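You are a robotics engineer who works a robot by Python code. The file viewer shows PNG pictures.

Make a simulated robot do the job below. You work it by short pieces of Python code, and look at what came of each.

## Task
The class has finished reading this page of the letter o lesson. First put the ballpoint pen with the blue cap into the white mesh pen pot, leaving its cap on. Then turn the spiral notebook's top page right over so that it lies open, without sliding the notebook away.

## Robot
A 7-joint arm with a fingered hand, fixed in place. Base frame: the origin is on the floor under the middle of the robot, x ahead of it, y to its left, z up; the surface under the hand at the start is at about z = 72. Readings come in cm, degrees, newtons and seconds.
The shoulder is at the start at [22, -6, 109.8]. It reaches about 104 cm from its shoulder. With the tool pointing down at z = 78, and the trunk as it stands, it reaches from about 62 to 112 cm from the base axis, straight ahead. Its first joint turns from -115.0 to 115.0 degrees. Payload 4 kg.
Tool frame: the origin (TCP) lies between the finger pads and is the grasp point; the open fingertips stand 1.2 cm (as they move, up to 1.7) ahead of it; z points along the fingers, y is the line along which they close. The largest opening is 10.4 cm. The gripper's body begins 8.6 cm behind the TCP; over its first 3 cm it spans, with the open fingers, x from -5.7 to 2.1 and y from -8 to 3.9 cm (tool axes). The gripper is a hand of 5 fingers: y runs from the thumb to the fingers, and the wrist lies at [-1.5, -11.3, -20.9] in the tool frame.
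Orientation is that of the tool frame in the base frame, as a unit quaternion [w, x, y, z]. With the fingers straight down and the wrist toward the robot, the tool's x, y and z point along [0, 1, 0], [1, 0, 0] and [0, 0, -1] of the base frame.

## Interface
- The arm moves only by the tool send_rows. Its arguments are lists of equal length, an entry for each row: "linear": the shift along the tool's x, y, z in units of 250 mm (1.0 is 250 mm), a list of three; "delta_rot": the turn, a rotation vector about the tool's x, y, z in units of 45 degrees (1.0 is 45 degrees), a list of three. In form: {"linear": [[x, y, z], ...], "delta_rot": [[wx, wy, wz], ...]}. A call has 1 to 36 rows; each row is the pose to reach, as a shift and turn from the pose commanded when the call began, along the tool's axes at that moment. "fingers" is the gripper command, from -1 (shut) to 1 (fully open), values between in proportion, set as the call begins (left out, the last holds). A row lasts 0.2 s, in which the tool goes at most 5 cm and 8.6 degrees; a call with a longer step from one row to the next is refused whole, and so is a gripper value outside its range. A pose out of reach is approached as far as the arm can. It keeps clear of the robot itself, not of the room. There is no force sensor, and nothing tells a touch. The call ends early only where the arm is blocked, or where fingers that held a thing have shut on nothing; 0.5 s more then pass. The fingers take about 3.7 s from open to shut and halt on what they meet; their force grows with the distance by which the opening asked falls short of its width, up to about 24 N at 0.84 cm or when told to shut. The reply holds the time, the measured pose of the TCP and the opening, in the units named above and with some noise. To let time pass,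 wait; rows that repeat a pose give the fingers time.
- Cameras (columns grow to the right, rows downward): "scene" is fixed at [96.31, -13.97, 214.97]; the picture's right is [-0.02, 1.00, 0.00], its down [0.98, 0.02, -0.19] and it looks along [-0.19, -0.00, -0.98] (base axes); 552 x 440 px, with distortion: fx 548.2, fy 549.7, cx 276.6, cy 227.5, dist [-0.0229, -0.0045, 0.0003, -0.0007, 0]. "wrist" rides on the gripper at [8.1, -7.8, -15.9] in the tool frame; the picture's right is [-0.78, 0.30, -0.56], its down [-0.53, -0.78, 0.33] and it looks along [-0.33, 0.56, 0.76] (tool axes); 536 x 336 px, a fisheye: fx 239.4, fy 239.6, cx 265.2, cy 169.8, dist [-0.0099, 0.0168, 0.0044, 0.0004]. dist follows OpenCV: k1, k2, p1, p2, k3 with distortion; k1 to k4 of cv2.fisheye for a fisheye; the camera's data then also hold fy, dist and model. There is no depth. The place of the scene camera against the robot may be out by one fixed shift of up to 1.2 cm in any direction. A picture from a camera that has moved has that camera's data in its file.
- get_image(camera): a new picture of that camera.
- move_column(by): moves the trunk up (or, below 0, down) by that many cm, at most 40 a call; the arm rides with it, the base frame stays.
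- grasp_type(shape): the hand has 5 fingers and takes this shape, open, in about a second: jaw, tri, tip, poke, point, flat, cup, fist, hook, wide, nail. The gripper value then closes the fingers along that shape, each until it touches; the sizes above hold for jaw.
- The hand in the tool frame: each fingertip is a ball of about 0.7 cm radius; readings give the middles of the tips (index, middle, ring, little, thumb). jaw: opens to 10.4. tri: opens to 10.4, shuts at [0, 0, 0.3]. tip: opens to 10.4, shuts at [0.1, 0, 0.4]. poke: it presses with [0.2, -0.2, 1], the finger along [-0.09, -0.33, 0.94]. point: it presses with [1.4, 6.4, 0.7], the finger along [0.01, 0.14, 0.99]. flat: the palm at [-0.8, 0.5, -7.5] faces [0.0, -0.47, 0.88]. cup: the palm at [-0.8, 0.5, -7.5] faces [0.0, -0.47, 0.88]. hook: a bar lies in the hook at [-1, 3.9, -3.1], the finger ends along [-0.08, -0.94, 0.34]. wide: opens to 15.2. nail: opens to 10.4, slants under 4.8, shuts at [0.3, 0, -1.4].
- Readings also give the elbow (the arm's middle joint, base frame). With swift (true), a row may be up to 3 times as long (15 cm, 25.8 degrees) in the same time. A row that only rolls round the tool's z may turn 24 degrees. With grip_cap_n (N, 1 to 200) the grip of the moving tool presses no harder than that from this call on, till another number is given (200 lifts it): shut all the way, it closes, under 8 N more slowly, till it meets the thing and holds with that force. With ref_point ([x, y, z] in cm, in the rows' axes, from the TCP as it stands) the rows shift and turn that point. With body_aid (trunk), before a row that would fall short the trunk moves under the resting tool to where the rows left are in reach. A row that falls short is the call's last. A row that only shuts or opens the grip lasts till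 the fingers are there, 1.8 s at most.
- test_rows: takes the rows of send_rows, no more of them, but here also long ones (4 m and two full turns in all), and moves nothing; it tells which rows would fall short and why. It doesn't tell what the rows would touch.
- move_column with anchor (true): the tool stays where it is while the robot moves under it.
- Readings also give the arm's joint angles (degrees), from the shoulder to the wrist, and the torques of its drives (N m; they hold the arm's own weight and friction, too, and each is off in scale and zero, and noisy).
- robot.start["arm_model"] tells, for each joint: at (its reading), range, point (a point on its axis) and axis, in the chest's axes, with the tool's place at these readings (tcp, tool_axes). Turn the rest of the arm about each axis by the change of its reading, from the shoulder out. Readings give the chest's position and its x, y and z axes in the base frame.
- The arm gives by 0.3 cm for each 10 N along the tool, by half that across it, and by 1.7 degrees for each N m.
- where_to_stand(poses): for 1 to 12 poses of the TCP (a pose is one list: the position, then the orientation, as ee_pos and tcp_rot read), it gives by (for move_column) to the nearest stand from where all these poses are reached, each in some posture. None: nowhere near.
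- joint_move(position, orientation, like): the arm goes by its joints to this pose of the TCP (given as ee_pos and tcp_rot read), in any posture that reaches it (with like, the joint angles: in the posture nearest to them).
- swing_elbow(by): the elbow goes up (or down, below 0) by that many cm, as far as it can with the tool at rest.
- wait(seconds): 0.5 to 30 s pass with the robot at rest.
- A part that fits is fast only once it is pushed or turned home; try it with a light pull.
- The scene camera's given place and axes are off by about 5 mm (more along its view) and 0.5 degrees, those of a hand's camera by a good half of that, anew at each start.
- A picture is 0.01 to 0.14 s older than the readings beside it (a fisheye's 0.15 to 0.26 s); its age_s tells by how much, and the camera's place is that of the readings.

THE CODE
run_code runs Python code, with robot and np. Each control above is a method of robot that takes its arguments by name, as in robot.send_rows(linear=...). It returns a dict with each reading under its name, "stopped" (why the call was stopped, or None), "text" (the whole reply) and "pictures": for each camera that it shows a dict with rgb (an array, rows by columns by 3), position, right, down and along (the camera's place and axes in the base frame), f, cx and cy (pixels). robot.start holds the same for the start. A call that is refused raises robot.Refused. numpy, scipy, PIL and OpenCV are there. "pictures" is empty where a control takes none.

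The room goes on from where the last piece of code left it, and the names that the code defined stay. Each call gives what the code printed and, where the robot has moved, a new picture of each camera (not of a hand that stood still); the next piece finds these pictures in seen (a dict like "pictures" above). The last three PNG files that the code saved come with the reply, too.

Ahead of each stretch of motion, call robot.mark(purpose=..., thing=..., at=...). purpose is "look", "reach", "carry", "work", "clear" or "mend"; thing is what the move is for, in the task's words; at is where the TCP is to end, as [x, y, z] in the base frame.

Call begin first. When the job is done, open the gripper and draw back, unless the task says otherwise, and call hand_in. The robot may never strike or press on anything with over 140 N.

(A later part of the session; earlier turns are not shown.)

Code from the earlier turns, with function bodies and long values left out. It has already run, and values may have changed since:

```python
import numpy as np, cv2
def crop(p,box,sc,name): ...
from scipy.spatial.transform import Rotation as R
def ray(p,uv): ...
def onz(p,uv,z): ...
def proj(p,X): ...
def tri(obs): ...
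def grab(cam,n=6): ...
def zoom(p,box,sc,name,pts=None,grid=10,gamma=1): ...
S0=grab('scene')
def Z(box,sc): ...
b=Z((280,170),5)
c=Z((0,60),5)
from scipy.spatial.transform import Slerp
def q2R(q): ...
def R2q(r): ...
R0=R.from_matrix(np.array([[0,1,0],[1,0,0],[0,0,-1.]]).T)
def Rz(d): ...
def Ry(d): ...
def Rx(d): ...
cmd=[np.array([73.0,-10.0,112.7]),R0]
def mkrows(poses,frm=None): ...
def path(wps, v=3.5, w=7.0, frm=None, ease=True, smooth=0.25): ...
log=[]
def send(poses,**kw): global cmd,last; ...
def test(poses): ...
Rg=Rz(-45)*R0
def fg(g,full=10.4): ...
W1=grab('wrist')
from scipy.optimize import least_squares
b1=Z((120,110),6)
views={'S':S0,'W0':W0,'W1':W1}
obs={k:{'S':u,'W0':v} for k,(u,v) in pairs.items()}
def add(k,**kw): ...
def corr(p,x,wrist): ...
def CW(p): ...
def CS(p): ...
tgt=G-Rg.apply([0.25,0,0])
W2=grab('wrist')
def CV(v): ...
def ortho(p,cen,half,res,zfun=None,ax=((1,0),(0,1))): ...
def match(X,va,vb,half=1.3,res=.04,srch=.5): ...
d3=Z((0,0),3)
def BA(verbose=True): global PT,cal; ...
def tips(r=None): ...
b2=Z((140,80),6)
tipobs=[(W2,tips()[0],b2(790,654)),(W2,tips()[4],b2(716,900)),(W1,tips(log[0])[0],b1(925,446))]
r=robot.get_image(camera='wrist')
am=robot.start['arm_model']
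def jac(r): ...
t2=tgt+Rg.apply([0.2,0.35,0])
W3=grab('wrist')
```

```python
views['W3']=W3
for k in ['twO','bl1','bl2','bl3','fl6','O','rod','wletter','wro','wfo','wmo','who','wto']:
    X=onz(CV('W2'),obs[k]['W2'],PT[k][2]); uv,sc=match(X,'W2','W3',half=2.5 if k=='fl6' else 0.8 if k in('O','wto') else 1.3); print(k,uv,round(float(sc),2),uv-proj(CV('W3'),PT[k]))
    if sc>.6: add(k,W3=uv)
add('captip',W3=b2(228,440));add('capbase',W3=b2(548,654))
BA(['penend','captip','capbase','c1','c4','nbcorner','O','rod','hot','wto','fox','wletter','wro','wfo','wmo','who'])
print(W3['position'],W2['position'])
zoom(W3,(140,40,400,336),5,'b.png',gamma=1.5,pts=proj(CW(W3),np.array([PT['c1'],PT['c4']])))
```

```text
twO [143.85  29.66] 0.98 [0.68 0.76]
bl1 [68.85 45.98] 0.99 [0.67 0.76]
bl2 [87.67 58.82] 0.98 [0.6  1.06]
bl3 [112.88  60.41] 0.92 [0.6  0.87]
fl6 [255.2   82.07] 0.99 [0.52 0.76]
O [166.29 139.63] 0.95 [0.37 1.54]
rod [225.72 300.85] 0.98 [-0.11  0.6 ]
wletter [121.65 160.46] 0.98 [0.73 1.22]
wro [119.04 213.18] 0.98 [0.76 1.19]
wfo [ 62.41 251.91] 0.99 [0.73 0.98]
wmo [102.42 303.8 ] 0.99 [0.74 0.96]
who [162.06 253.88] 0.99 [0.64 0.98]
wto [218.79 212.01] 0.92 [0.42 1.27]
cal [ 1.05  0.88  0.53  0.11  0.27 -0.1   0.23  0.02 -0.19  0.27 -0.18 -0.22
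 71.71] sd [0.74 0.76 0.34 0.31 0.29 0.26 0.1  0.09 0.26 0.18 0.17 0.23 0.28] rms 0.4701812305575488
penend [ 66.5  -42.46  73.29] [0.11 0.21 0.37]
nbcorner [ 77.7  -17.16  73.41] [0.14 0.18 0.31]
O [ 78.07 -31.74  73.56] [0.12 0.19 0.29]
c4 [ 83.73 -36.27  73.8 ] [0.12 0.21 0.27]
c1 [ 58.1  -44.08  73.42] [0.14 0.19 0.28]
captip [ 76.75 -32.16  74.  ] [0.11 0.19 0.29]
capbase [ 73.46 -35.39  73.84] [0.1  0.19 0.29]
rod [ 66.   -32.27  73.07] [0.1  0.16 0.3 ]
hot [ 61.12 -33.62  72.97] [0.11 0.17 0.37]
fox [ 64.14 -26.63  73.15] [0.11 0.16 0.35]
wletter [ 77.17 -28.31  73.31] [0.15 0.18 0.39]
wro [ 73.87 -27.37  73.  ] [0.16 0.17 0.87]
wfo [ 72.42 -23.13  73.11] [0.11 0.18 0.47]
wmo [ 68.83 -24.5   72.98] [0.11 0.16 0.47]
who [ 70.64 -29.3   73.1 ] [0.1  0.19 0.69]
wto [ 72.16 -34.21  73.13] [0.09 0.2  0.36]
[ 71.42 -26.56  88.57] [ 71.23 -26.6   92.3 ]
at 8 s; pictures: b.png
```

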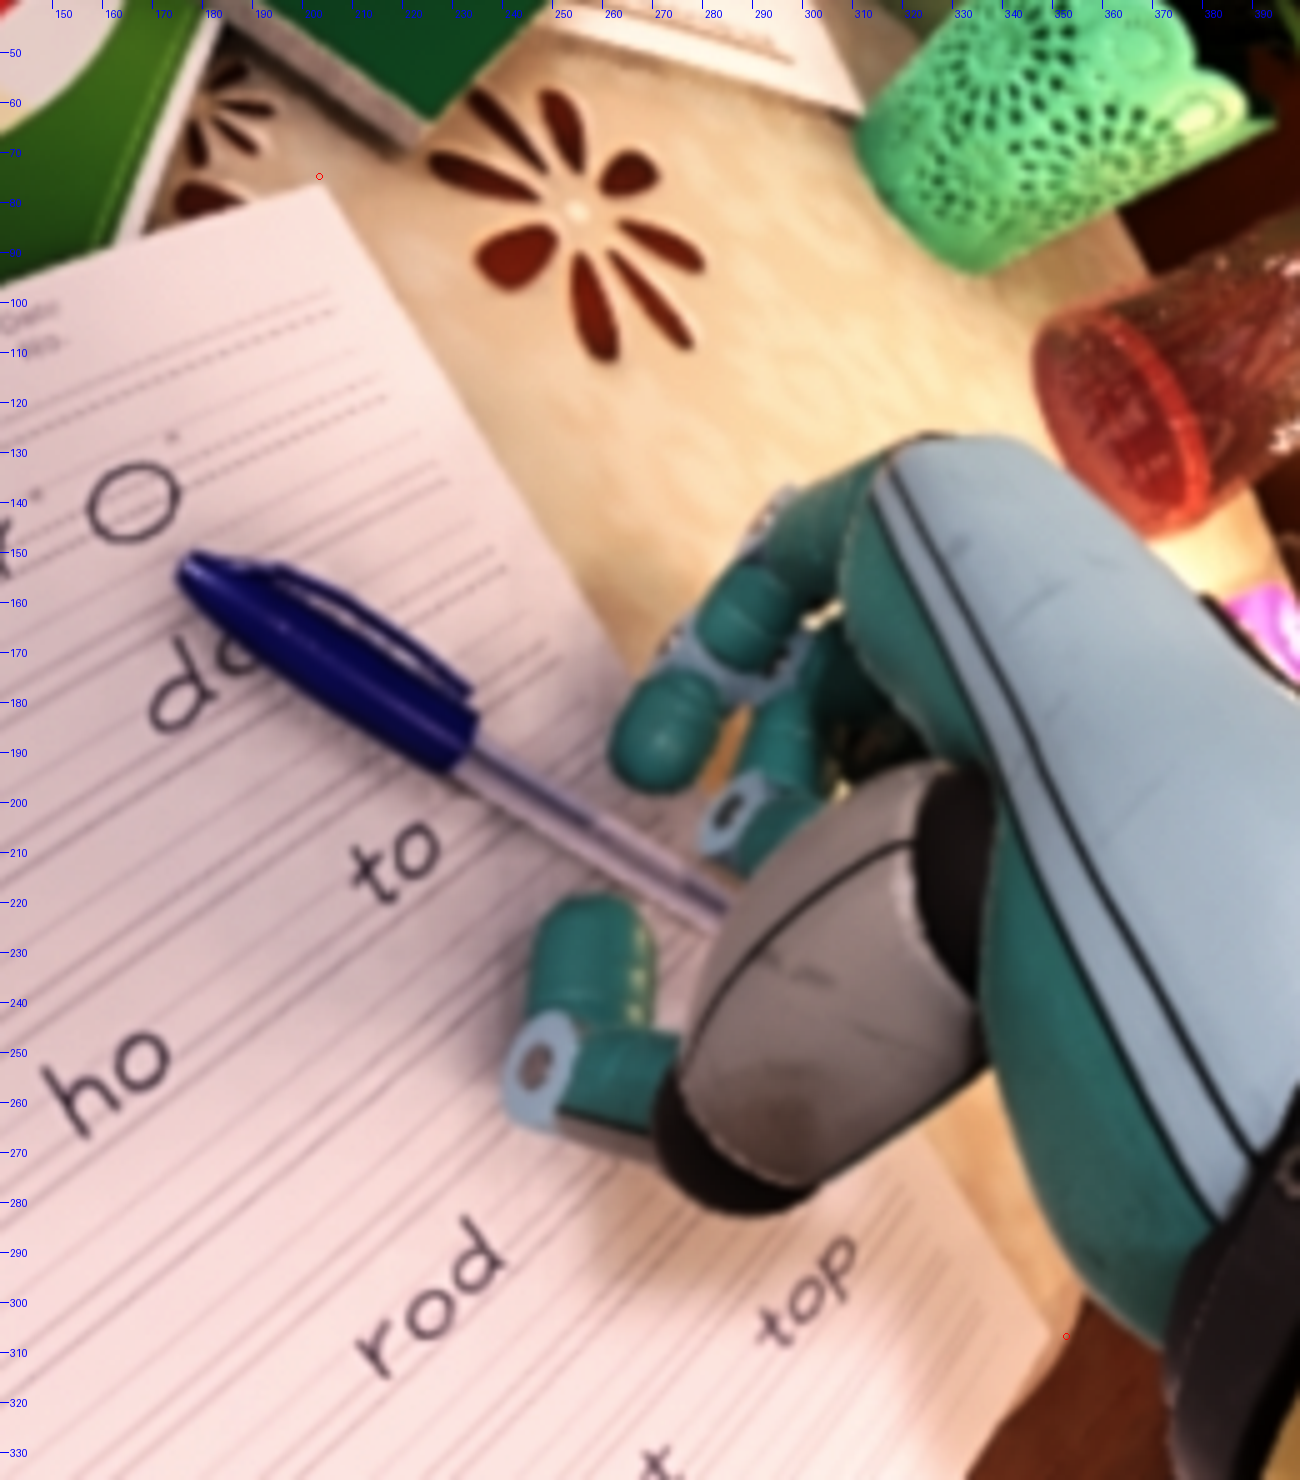

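```python
p3=np.r_[t2[:2],72.42]
send([(p3,Rg)])
send([(p3,Rg)],fingers=-1,grip_cap_n=5)
W4=grab('wrist')
zoom(W4,(140,40,400,336),5,'b.png',gamma=1.5,pts=proj(CW(W4),np.array([PT['c1'],PT['c4'],PT['O']])))
```

```text
t 8.6 pos [71.1, -37.83, 72.63] cmd [ 71.19 -37.91  72.42] roterr [-0.06 -0.15  0.23] gap 2.01 
 tips [[0.26, 1.68, -1.4], [-0.87, -0.38, -4.61], [-2.5, -0.76, -5.56], [-3.53, -0.73, -6.09], [0.28, -1.8, -1.48]] 
 q [11.5, 59.7, -24.2, 115.2, -10.0, -27.3, 37.6] tq [0.22, -22.91, -2.74, -1.98, 0.07, -0.15, -0.02] elbow [59.54, -15.29, 128.04]
t 10.6 pos [71.1, -37.88, 72.64] cmd [ 71.19 -37.91  72.42] roterr [ 0.09 -0.21  0.23] gap 0.61 
 tips [[0.4, 0.82, -1.49], [-0.82, -0.36, -5.36], [-2.57, -0.72, -6.11], [-3.59, -0.77, -6.71], [0.32, -1.12, -1.58]] 
 q [11.6, 59.7, -24.1, 115.1, -10.1, -27.2, 37.6] tq [-0.5, -22.74, -2.42, -1.49, -0.11, 0.02, -0.09] elbow [59.15, -15.17, 128.23]
at 11 s; pictures: scene, wrist, b.png
```

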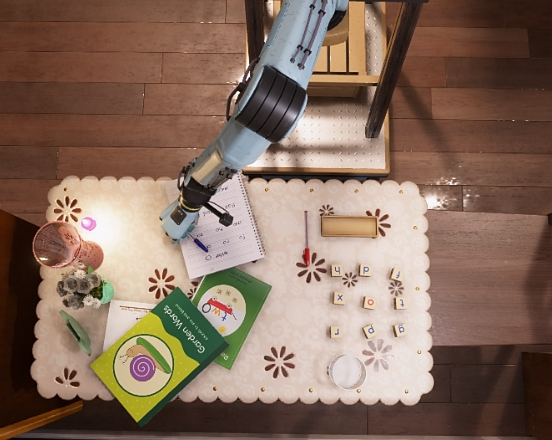

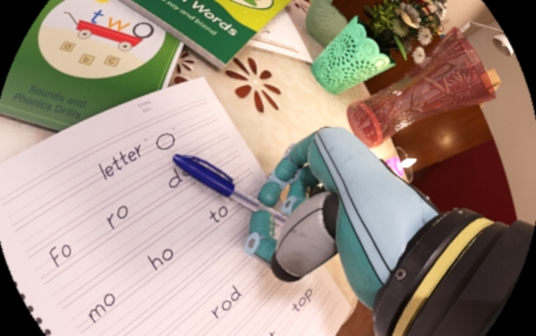

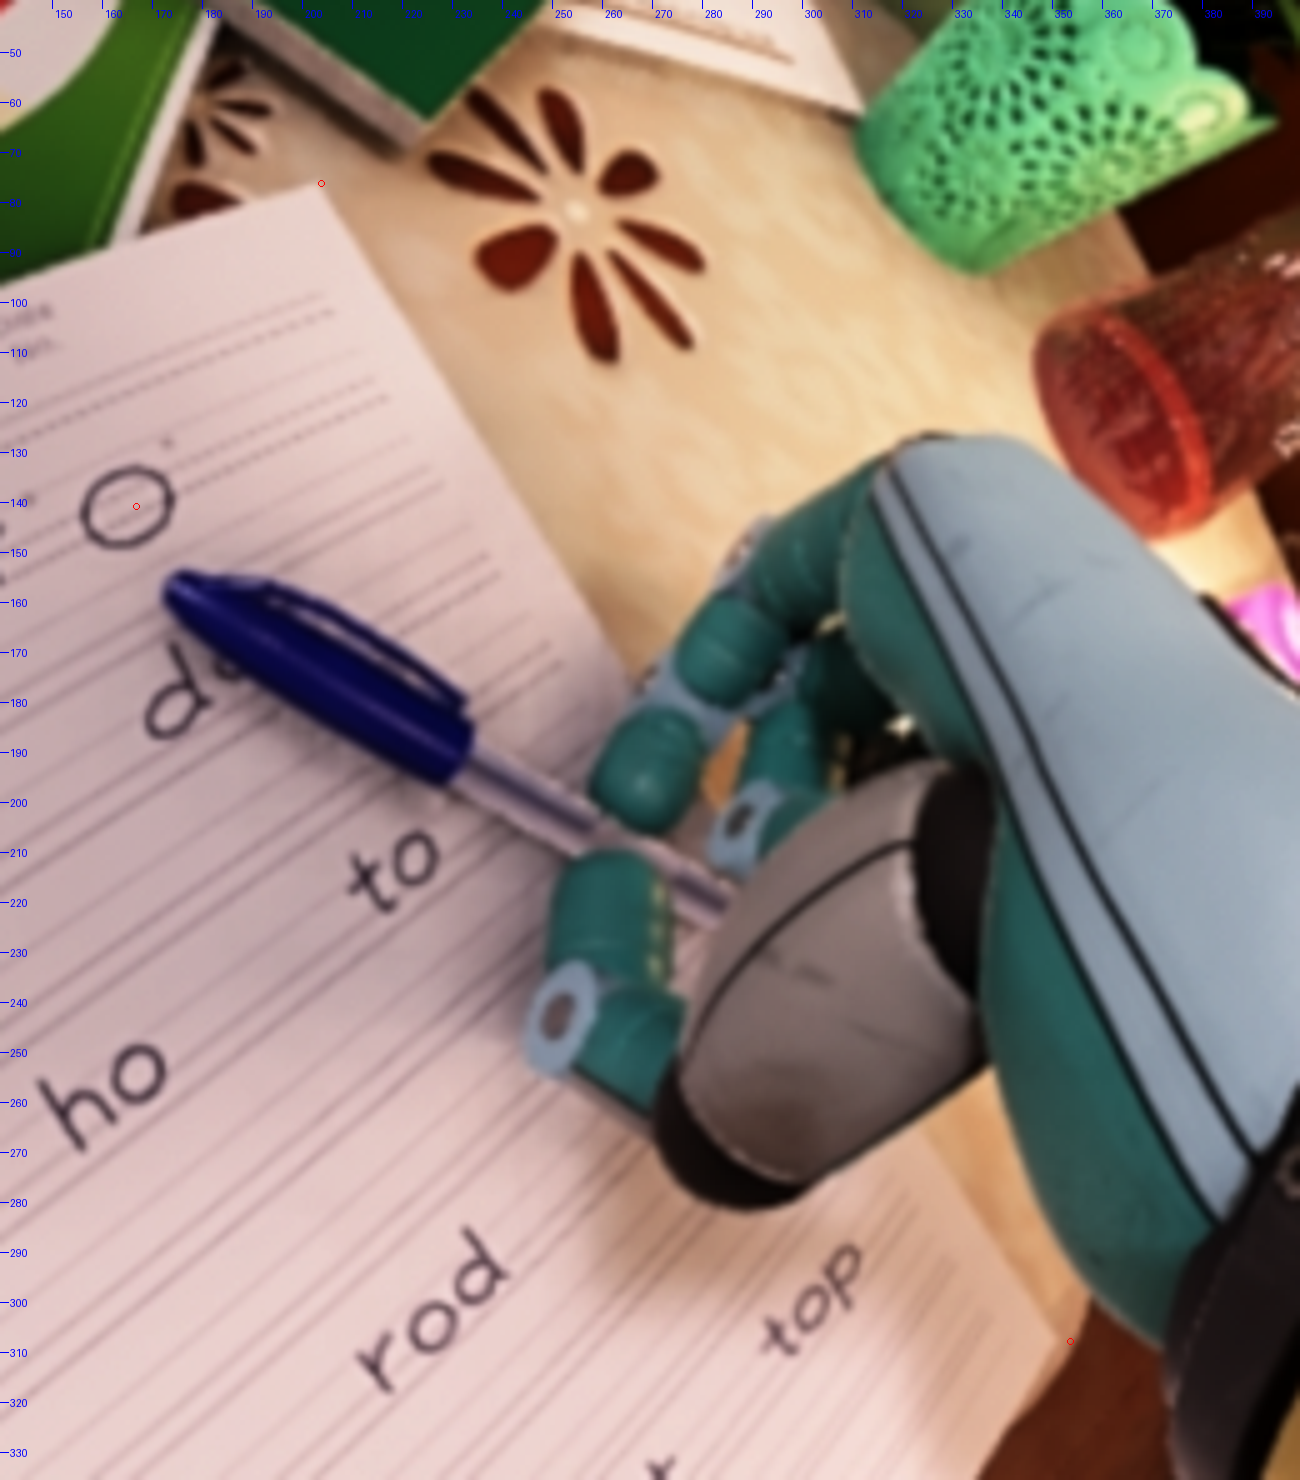

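```python
robot.mark(purpose='carry',thing='ballpoint pen with the blue cap',at=[105.5,3.5,83])
send([(p3+[0,0,h],Rg) for h in (0.8,1.6,2.4,3.6,5.4,7.5,9)])
W5=grab('wrist')
zoom(W5,(0,0,536,336),3,'c.png',gamma=1.3,grid=20,pts=proj(CW(W5),np.array(list(PT.values()))))
```

```text
t 12.6 pos [71.19, -37.83, 81.44] cmd [ 71.19 -37.91  81.42] roterr [ 0.09 -0.21  0.08] gap 0.17 
 tips [[0.44, 0.71, -1.34], [-0.78, -0.28, -5.65], [-2.43, -0.55, -6.37], [-3.72, -0.63, -6.89], [0.32, -1.0, -1.52]] 
 q [12.0, 47.5, -24.2, 118.8, -13.7, -19.5, 36.2] tq [0.51, -24.19, -3.19, -4.26, 0.14, -0.48, -0.05] elbow [54.72, -14.78, 135.55]
at 13 s; pictures: scene, wrist, c.png
```

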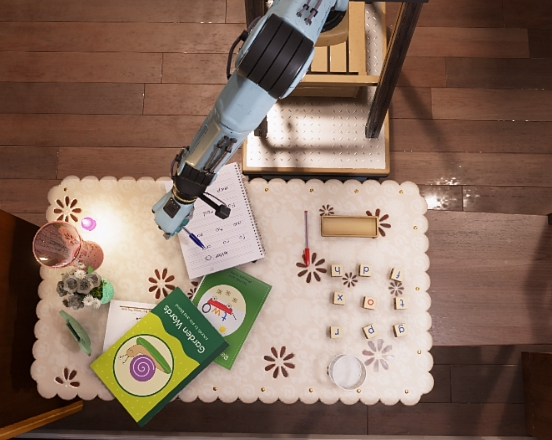

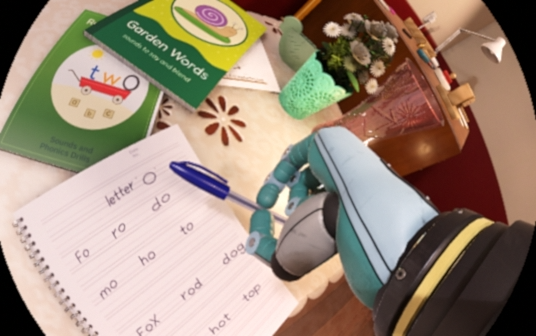

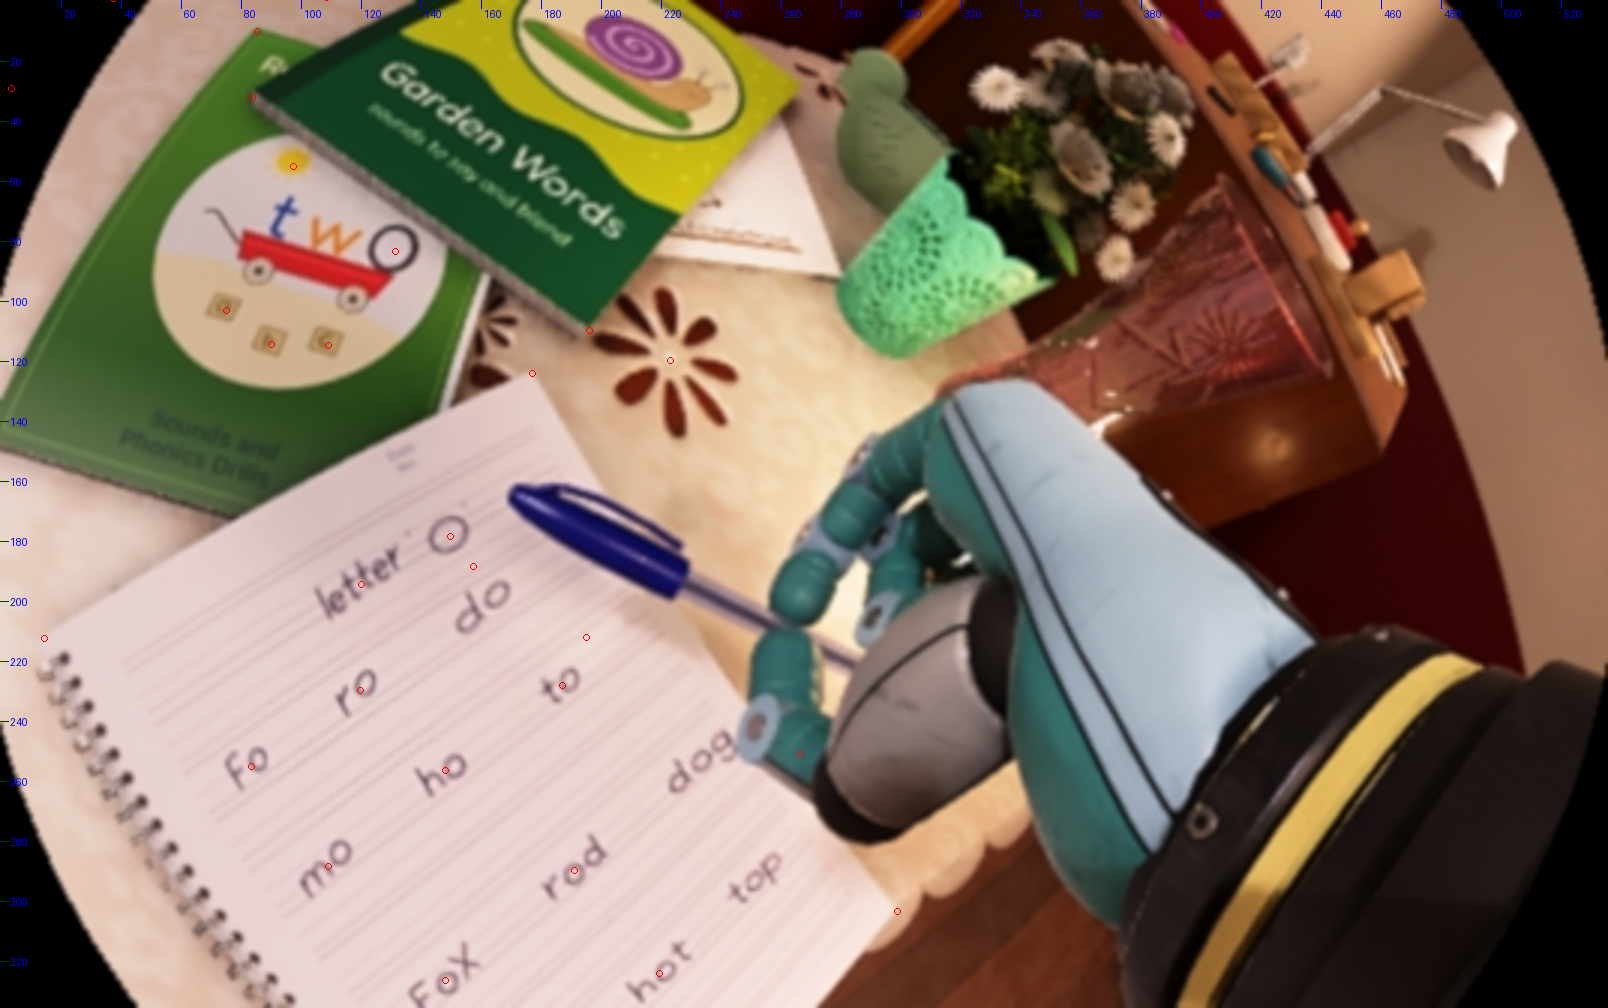

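```python
S5=grab('scene')
zoom(S5,(140,170,250,280),9,'a.png',gamma=1.3,pts=proj(CS(S5),tips()))
zoom(W5,(160,130,330,290),7,'b.png',gamma=1.3,pts=proj(CW(W5),tips()))
Rp=Rz(60)*R0*Ry(-65)
sl=Slerp([0,1],R.concatenate([Rg,Rp]))
pp=path([([80,-27,93],sl(0.25)),([104,3.5,96],Rp)],v=3.5,w=6.5)
print(len(pp)); test(pp+[([105,3,83],Rp)])
```

```text
21
every row is in reach
fingertips at the last pose, as now bent (base frame): [[104.2, 4.2, 83.2], [100.6, 5.1, 86.1], [100.6, 4.9, 88.0], [100.6, 4.8, 89.2], [103.2, 2.8, 83.3]]
at 13 s; pictures: scene, wrist, a.png, b.png
```

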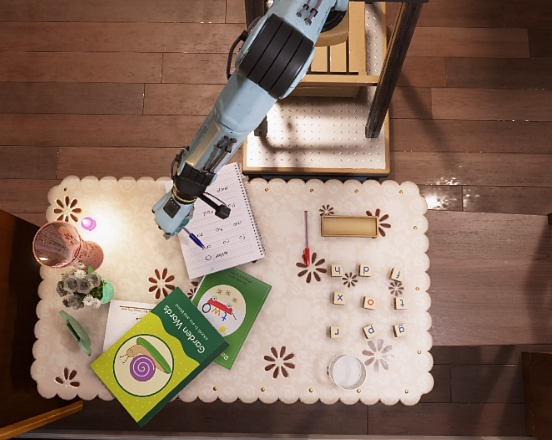

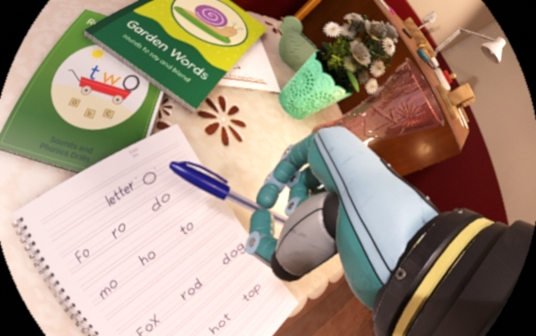

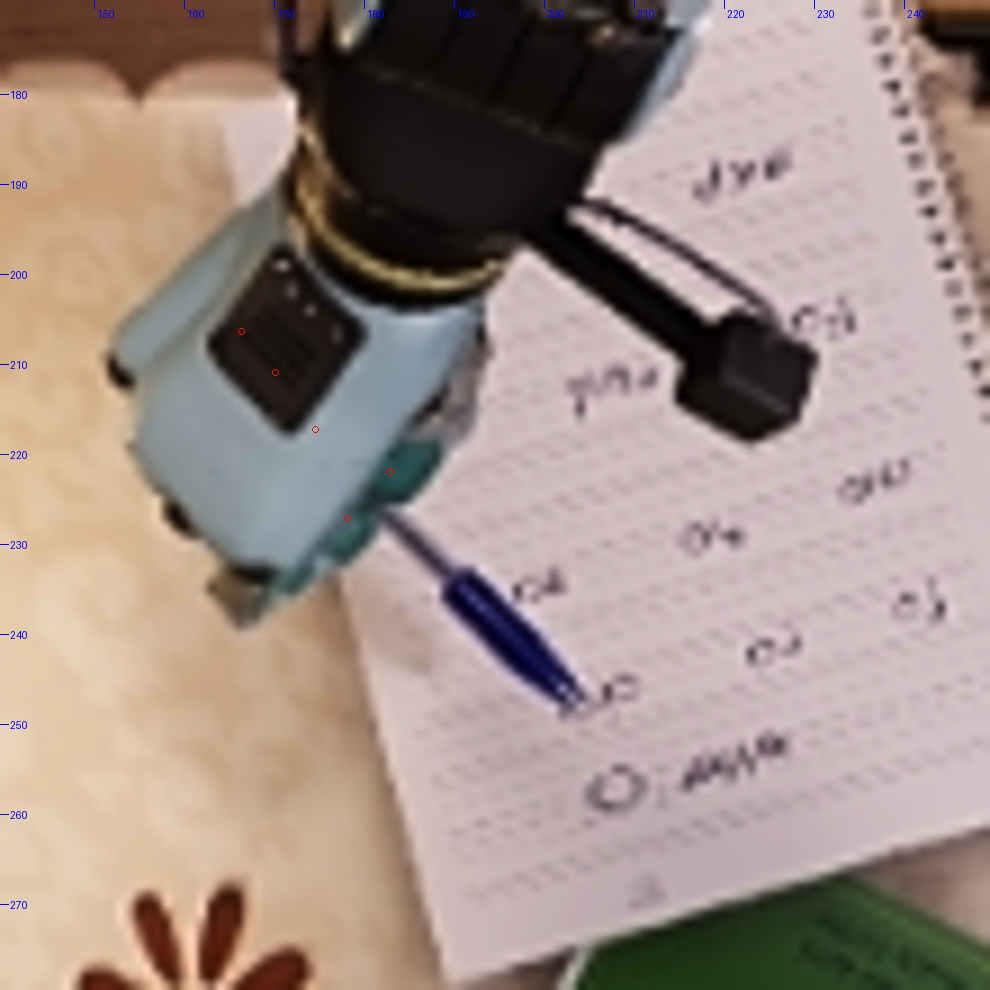

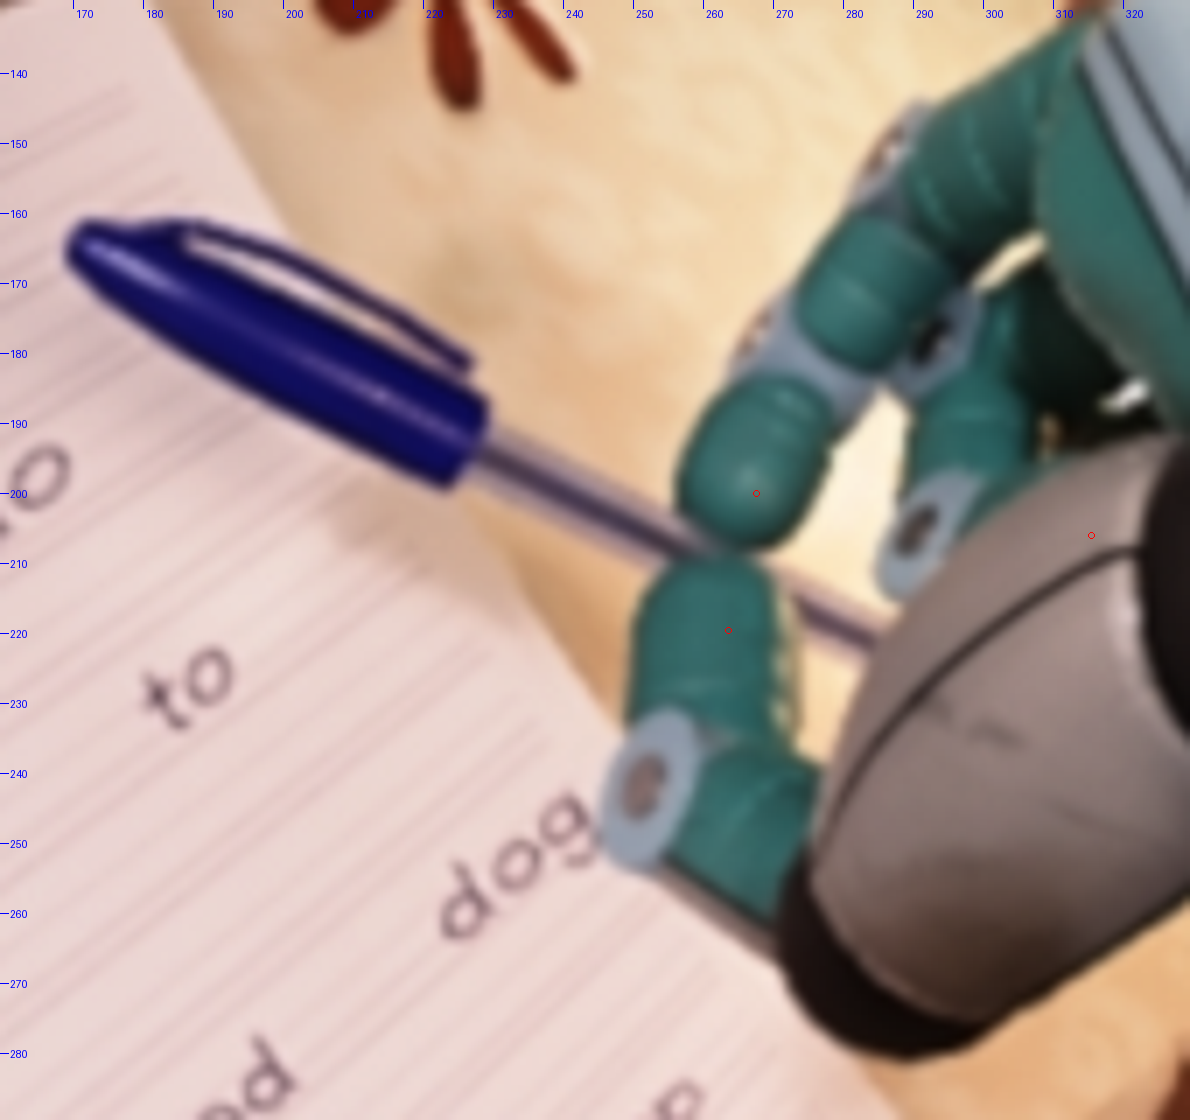

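```python
a5=Z((140,170),9);b5=Z((160,130),7)
for u,v in [(a5(573,698),b5(78,240)),(a5(458,584),b5(468,446))]:
    X,e=tri([(CS(S5),u),(CW(W5),v)]); print(X,e,Rg.inv().apply(X-cmd[0]))
pot=PT['pottop']; print(pot)
pinch=np.array([0.38,-0.15,-1.0])
xh=Rp.apply([1,0,0]); xh[2]=0; xh/=np.linalg.norm(xh)
pin_above=np.r_[pot[:2]-2.8*xh[:2],92.5]
tA=pin_above-Rp.apply(pinch); print(tA)
pp=path([([80,-28,91],sl(0.25)),(tA,Rp)],v=3.2,w=6.0)
send(pp)
S6=grab('scene');W6=grab('wrist')
zoom(S6,(280,300,400,410),8,'a.png',gamma=1.3,pts=proj(CS(S6),np.r_[tips(),[pot]]))
zoom(W6,(0,0,536,336),3,'c.png',gamma=1.3,grid=20,pts=proj(CW(W6),np.array(list(PT.values()))))
```

```text
[ 76.64 -31.86  81.47] [array([0.1, 0. ]), array([0.3, 0. ])] [ 8.13 -0.42 -0.05]
[ 73.55 -35.13  82.  ] [array([-0.2, -0.3]), array([-1.1, -0.7])] [ 3.63 -0.3  -0.58]
[105.71   3.38  81.47]
[109.13   1.58  92.42]
t 17.9 pos [109.15, 1.7, 92.44] cmd [109.13   1.58  92.42] roterr [ 0.04  0.22 -0.24] gap 0.2 
 tips [[0.35, 0.75, -1.35], [-0.78, -0.28, -5.65], [-2.43, -0.55, -6.37], [-3.72, -0.63, -6.89], [0.32, -1.0, -1.52]] 
 q [-35.7, 72.2, -53.4, 80.9, -20.8, -38.7, -9.1] tq [0.76, -30.71, -8.42, -5.27, 0.73, -0.5, 0.1] elbow [57.18, 15.57, 120.42]
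at 18 s; pictures: scene, wrist, a.png, c.png
```

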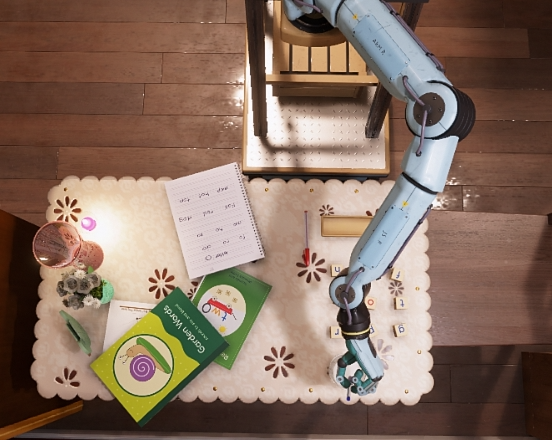

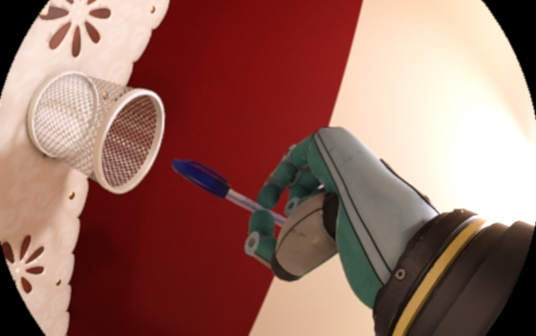

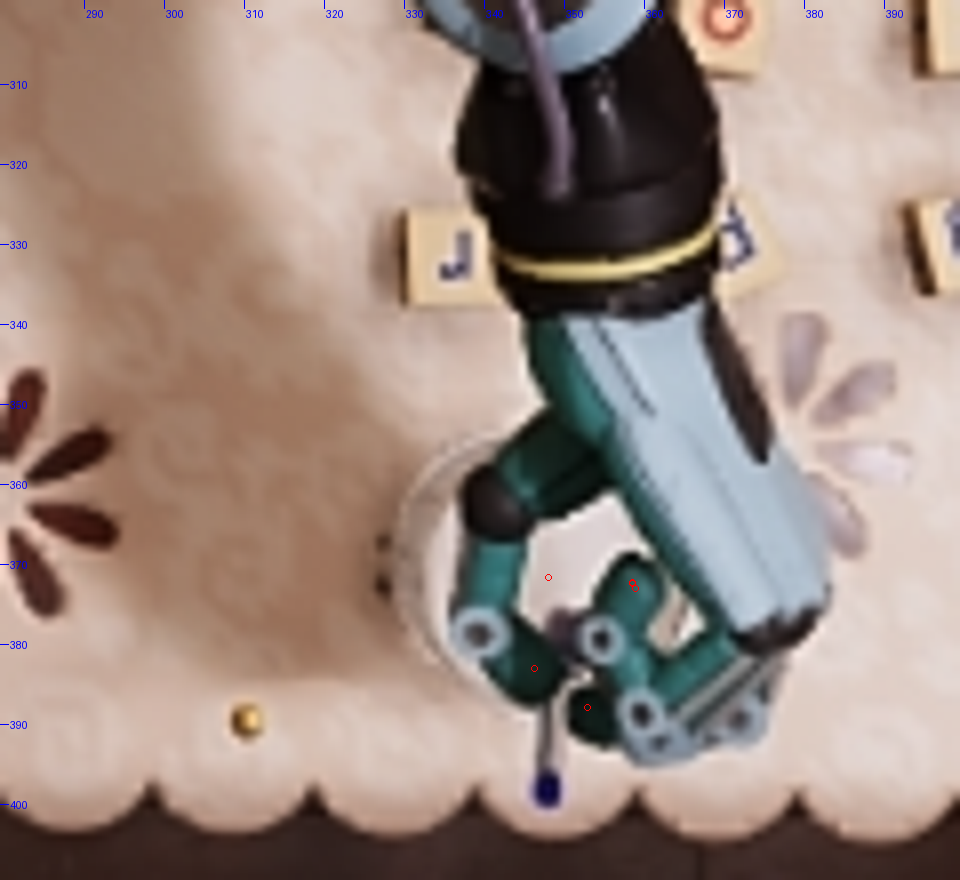

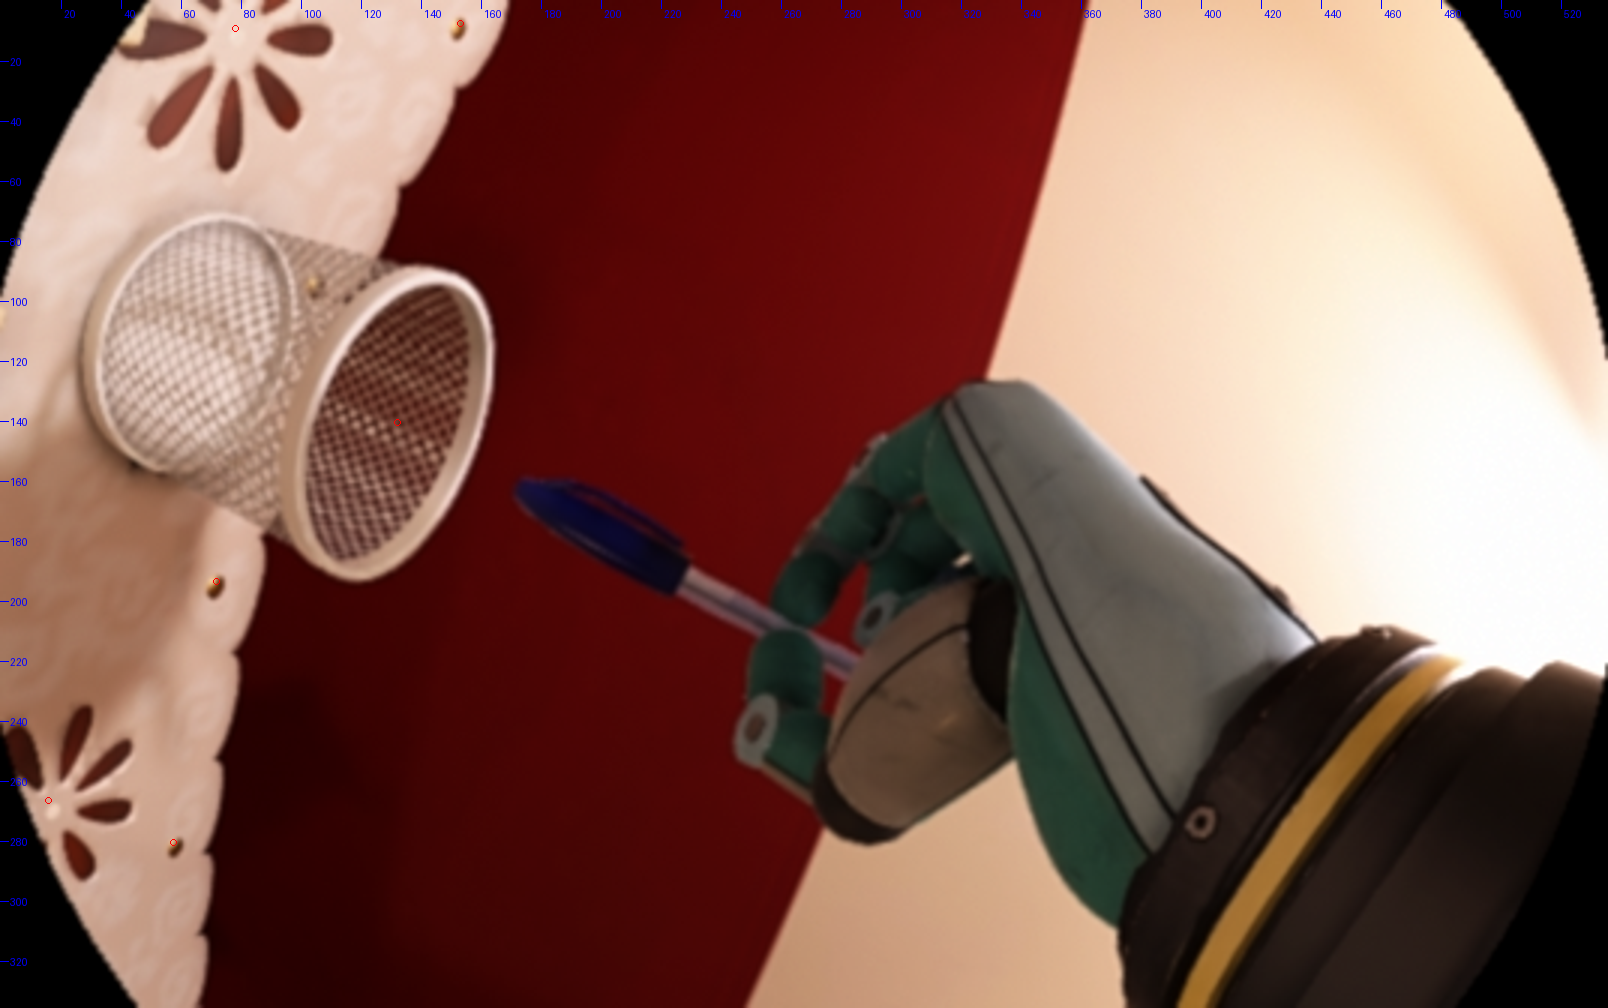

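```python
views['W6']=W6
add('fl3',W6=d3(235,35));add('stud6',W6=d3(458,29));add('stud7',W6=d3(215,587));add('stud8',W6=d3(175,847));add('fl5',W6=d3(53,809))
add('stud10',S=b(394,1104),W0=c(897,186),W6=d3(314,287))
BA(['pottop','c1','c4','nbcorner','O','rod','hot','wto','fox','o'])
rim=np.array([d3(*p) for p in [(437,273),(487,345),(455,470),(400,548),(358,572),(303,505),(315,410),(370,312)]])
def fr(x):
    P=onz(CW(W6),rim,x[2]); 
    return np.r_[np.linalg.norm(P[:,:2]-x[:2],axis=1)-x[3],(onz(CS(S0),b(337,1011),x[2])[:2]-x[:2])*2]
s_=least_squares(fr,[105.7,3.4,81.5,4.2]); print(s_.x,s_.fun); potc=s_.x
th=np.linspace(0,2*np.pi,24)
zoom(W6,(0,50,300,260),5,'c.png',pts=proj(CW(W6),np.c_[potc[0]+potc[3]*np.cos(th),potc[1]+potc[3]*np.sin(th),th*0+potc[2]]))
S6=grab('scene',12)
zoom(S6,(155,150,275,290),8,'a.png',gamma=1.6)
print('tip',cmd[0]+Rp.apply([8.1,-.35,-.1]))
```

```text
cal [ 0.84  0.93  0.52  0.11  0.2  -0.24  0.24 -0.02 -0.19  0.35 -0.27 -0.37
 71.78] sd [0.68 0.75 0.23 0.3  0.27 0.12 0.09 0.08 0.09 0.11 0.12 0.12 0.13] rms 0.4875298931277994
nbcorner [ 77.77 -17.21  73.45] [0.1  0.07 0.22]
pottop [105.81   3.26  81.52] [0.16 0.2  0.33]
o [89.06  9.82 74.84] [0.14 0.11 0.3 ]
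O [ 78.09 -31.79  73.61] [0.1  0.08 0.2 ]
c4 [ 83.74 -36.34  73.85] [0.11 0.09 0.17]
c1 [ 58.09 -44.06  73.44] [0.13 0.14 0.21]
rod [ 66.02 -32.28  73.07] [0.1  0.09 0.24]
hot [ 61.13 -33.62  72.97] [0.11 0.11 0.32]
fox [ 64.17 -26.64  73.17] [0.09 0.08 0.29]
wto [ 72.18 -34.24  73.16] [0.08 0.13 0.29]
[105.82   3.2   81.64   3.83] [ 0.33  0.35 -0.14 -0.22 -0.08 -0.14 -0.16  0.05 -0.05 -0.49]
tip [105.91   3.03  85.12]
at 18 s; pictures: c.png, a.png
```

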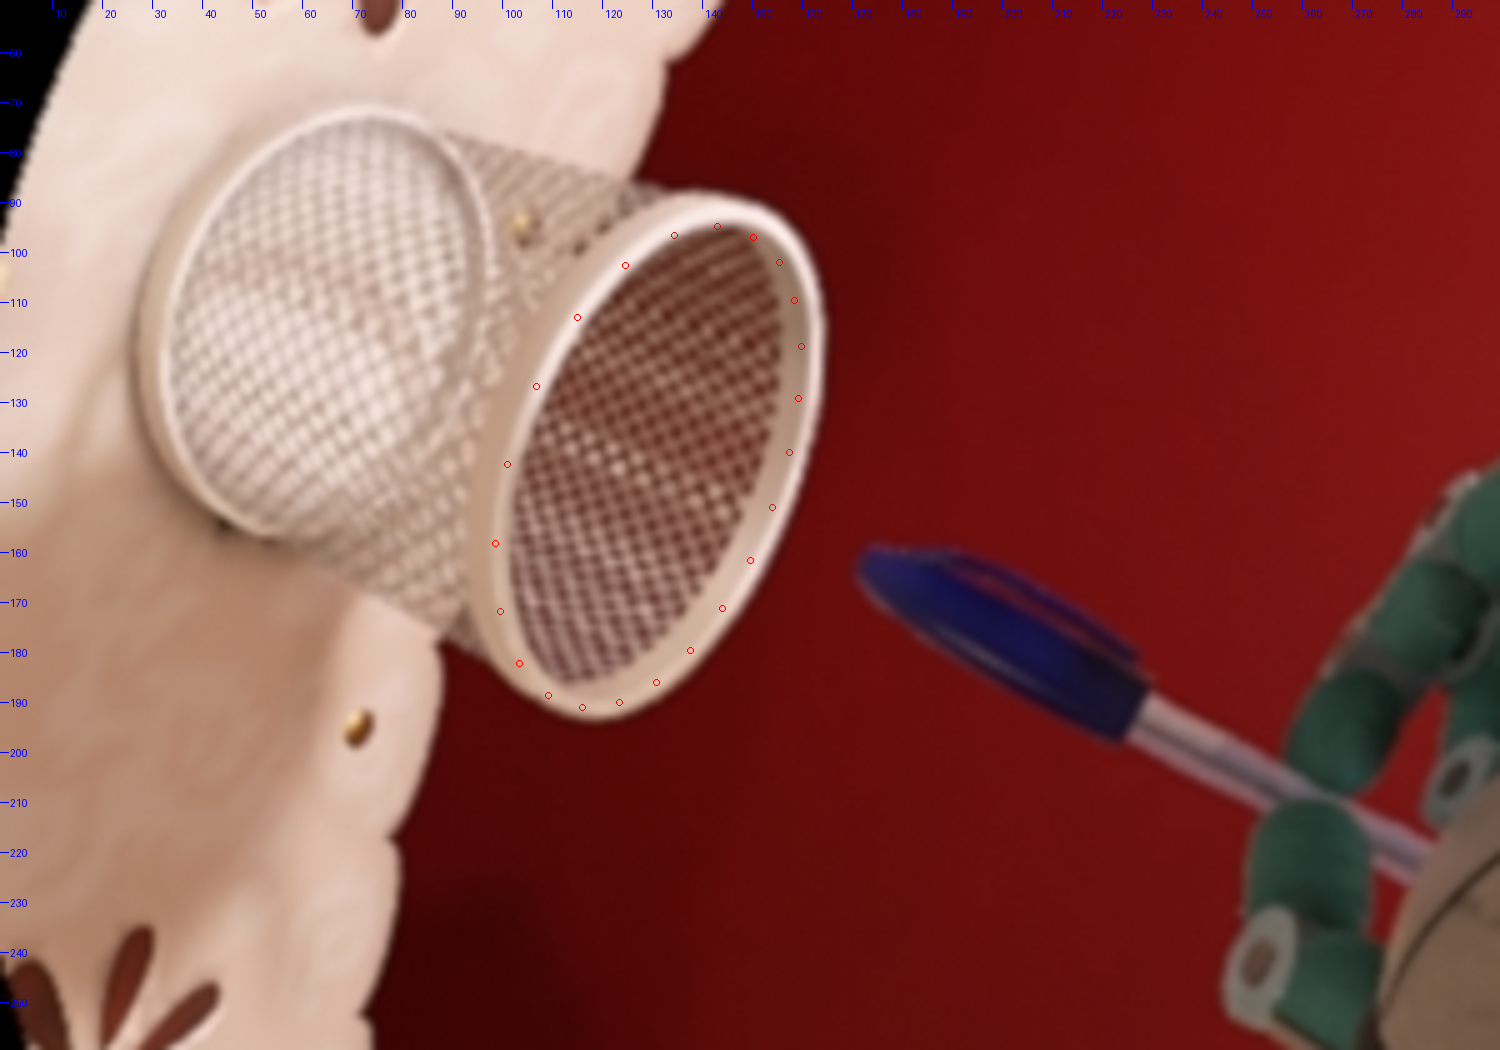

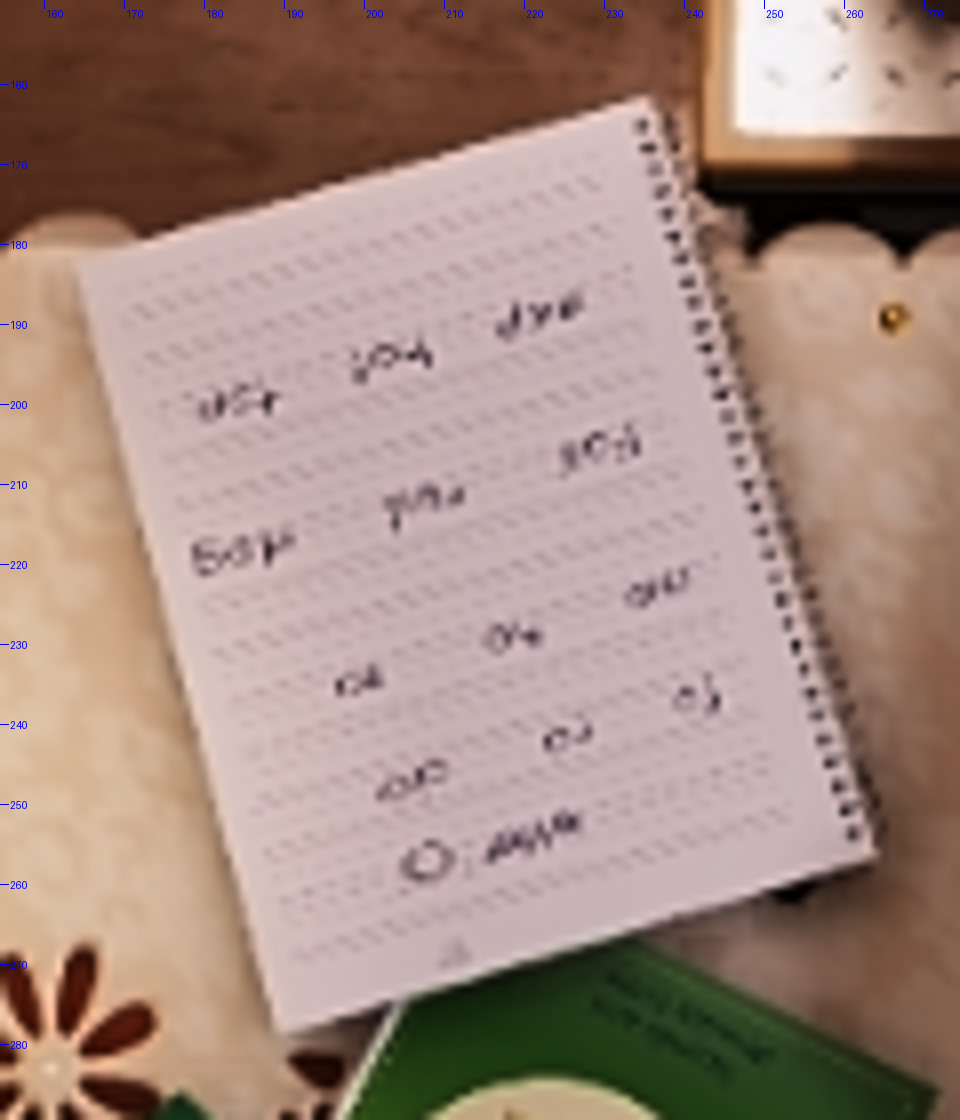

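```python
pin_in=np.r_[np.array([105.8,3.3])-0.9*xh[:2],82.7]
tB=pin_in-Rp.apply(pinch); print(tB)
robot.mark(purpose='carry',thing='ballpoint pen with the blue cap',at=tB.tolist())
send(path([(tB,Rp)],v=2.0))
W7=grab('wrist')
zoom(W7,(100,80,400,310),5,'c.png')
```

```text
[107.58   2.45  82.62]
t 19.8 pos [107.69, 2.44, 82.64] cmd [107.58   2.45  82.62] roterr [ 0.04  0.22 -0.24] gap 0.2 
 tips [[0.35, 0.75, -1.35], [-0.78, -0.28, -5.65], [-2.43, -0.55, -6.37], [-3.72, -0.63, -6.89], [0.32, -1.0, -1.52]] 
 q [-36.8, 82.3, -53.2, 79.5, -9.0, -41.9, -13.5] tq [0.47, -29.89, -8.6, -3.54, 0.88, -0.56, 0.02] elbow [58.06, 17.13, 113.25]
at 20 s; pictures: scene, wrist, c.png
```

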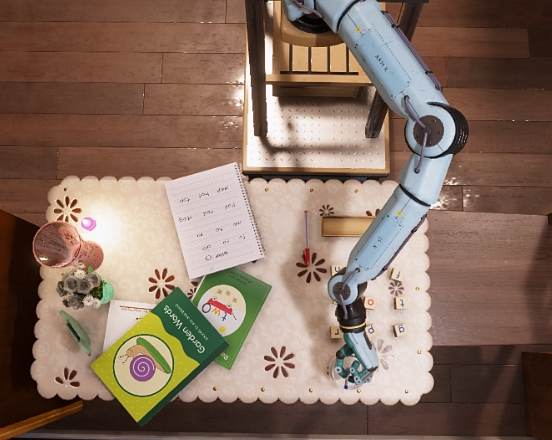

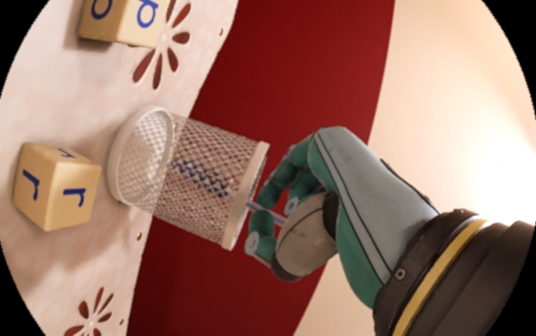

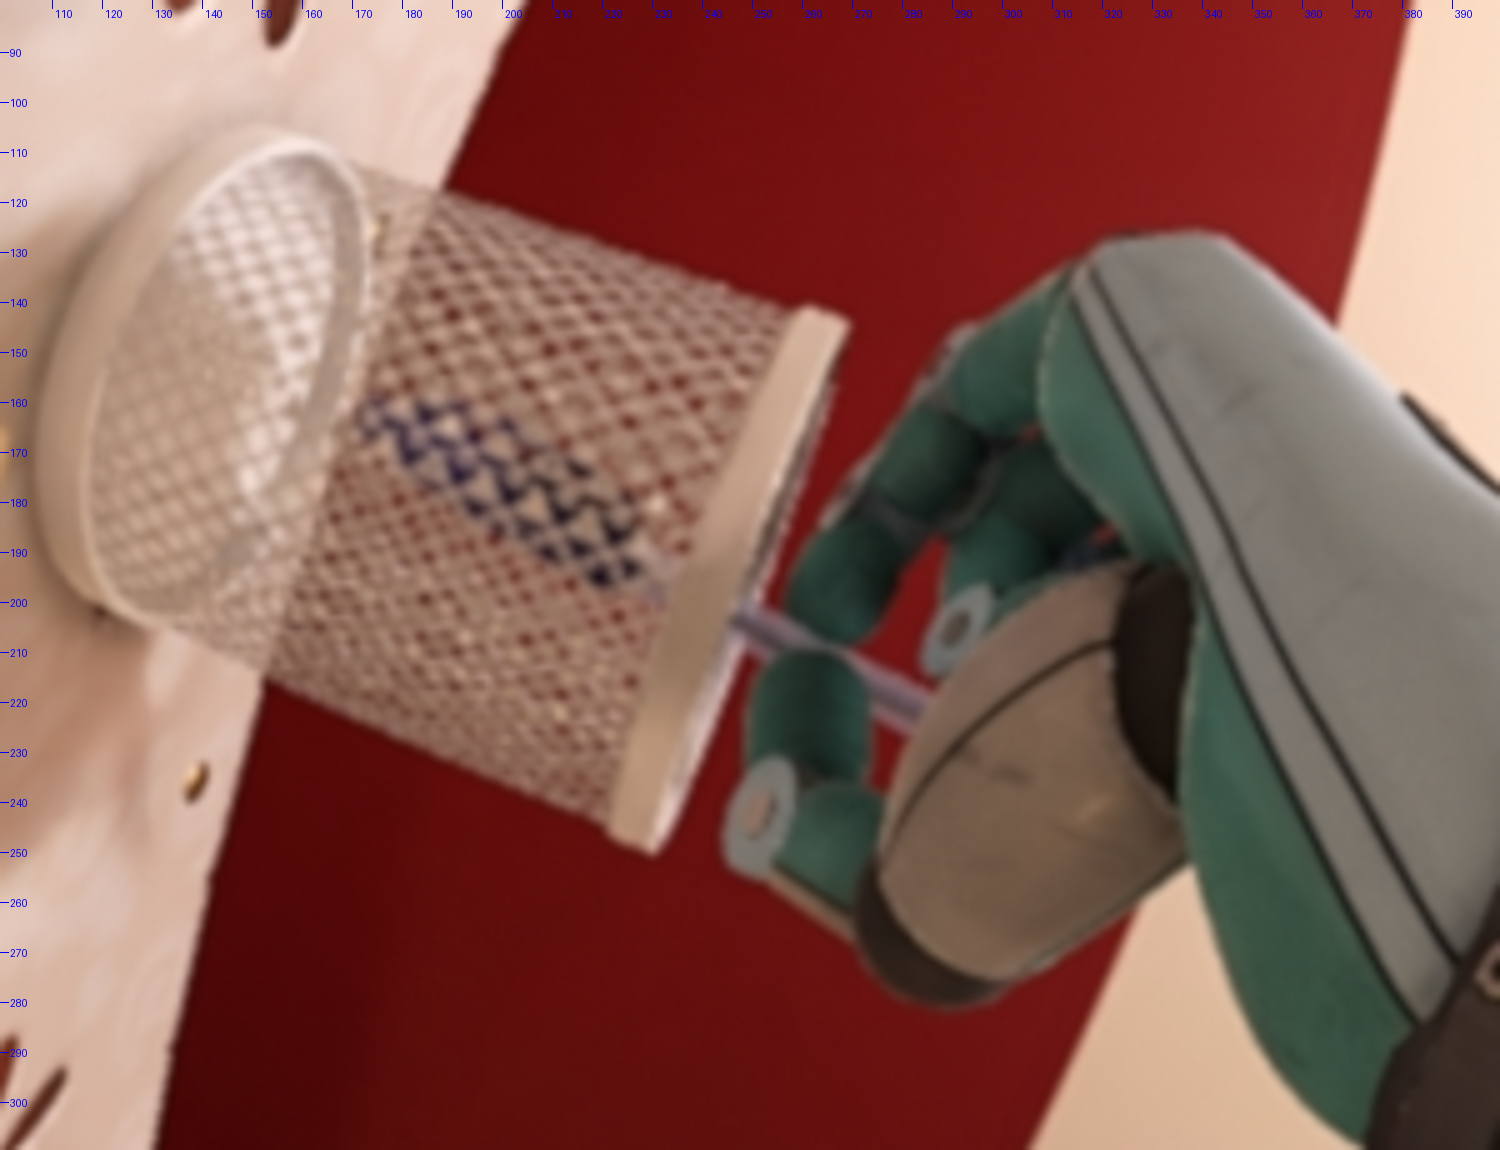

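```python
robot.mark(purpose='clear',thing='ballpoint pen with the blue cap',at=(tB+[-6,2,8]).tolist())
send([(tB,Rp)],fingers=fg(2.6))
W8=grab('wrist');S8=grab('scene')
zoom(W8,(100,80,400,310),5,'c.png')
zoom(S8,(280,300,400,410),8,'a.png',gamma=1.3)
```

```text
t 21.7 pos [107.67, 2.46, 82.6] cmd [107.58   2.45  82.62] roterr [ 0.04  0.22 -0.24] gap 2.6 
 tips [[0.24, 1.91, -1.34], [-0.77, -0.37, -4.84], [-2.47, -0.72, -5.6], [-3.63, -0.78, -6.25], [0.17, -2.1, -1.38]] 
 q [-36.8, 82.3, -53.2, 79.5, -8.9, -41.9, -13.5] tq [0.36, -30.32, -9.06, -3.73, 0.82, -0.58, 0.06] elbow [57.77, 16.86, 113.02]
at 22 s; pictures: scene, wrist, c.png, a.png
```

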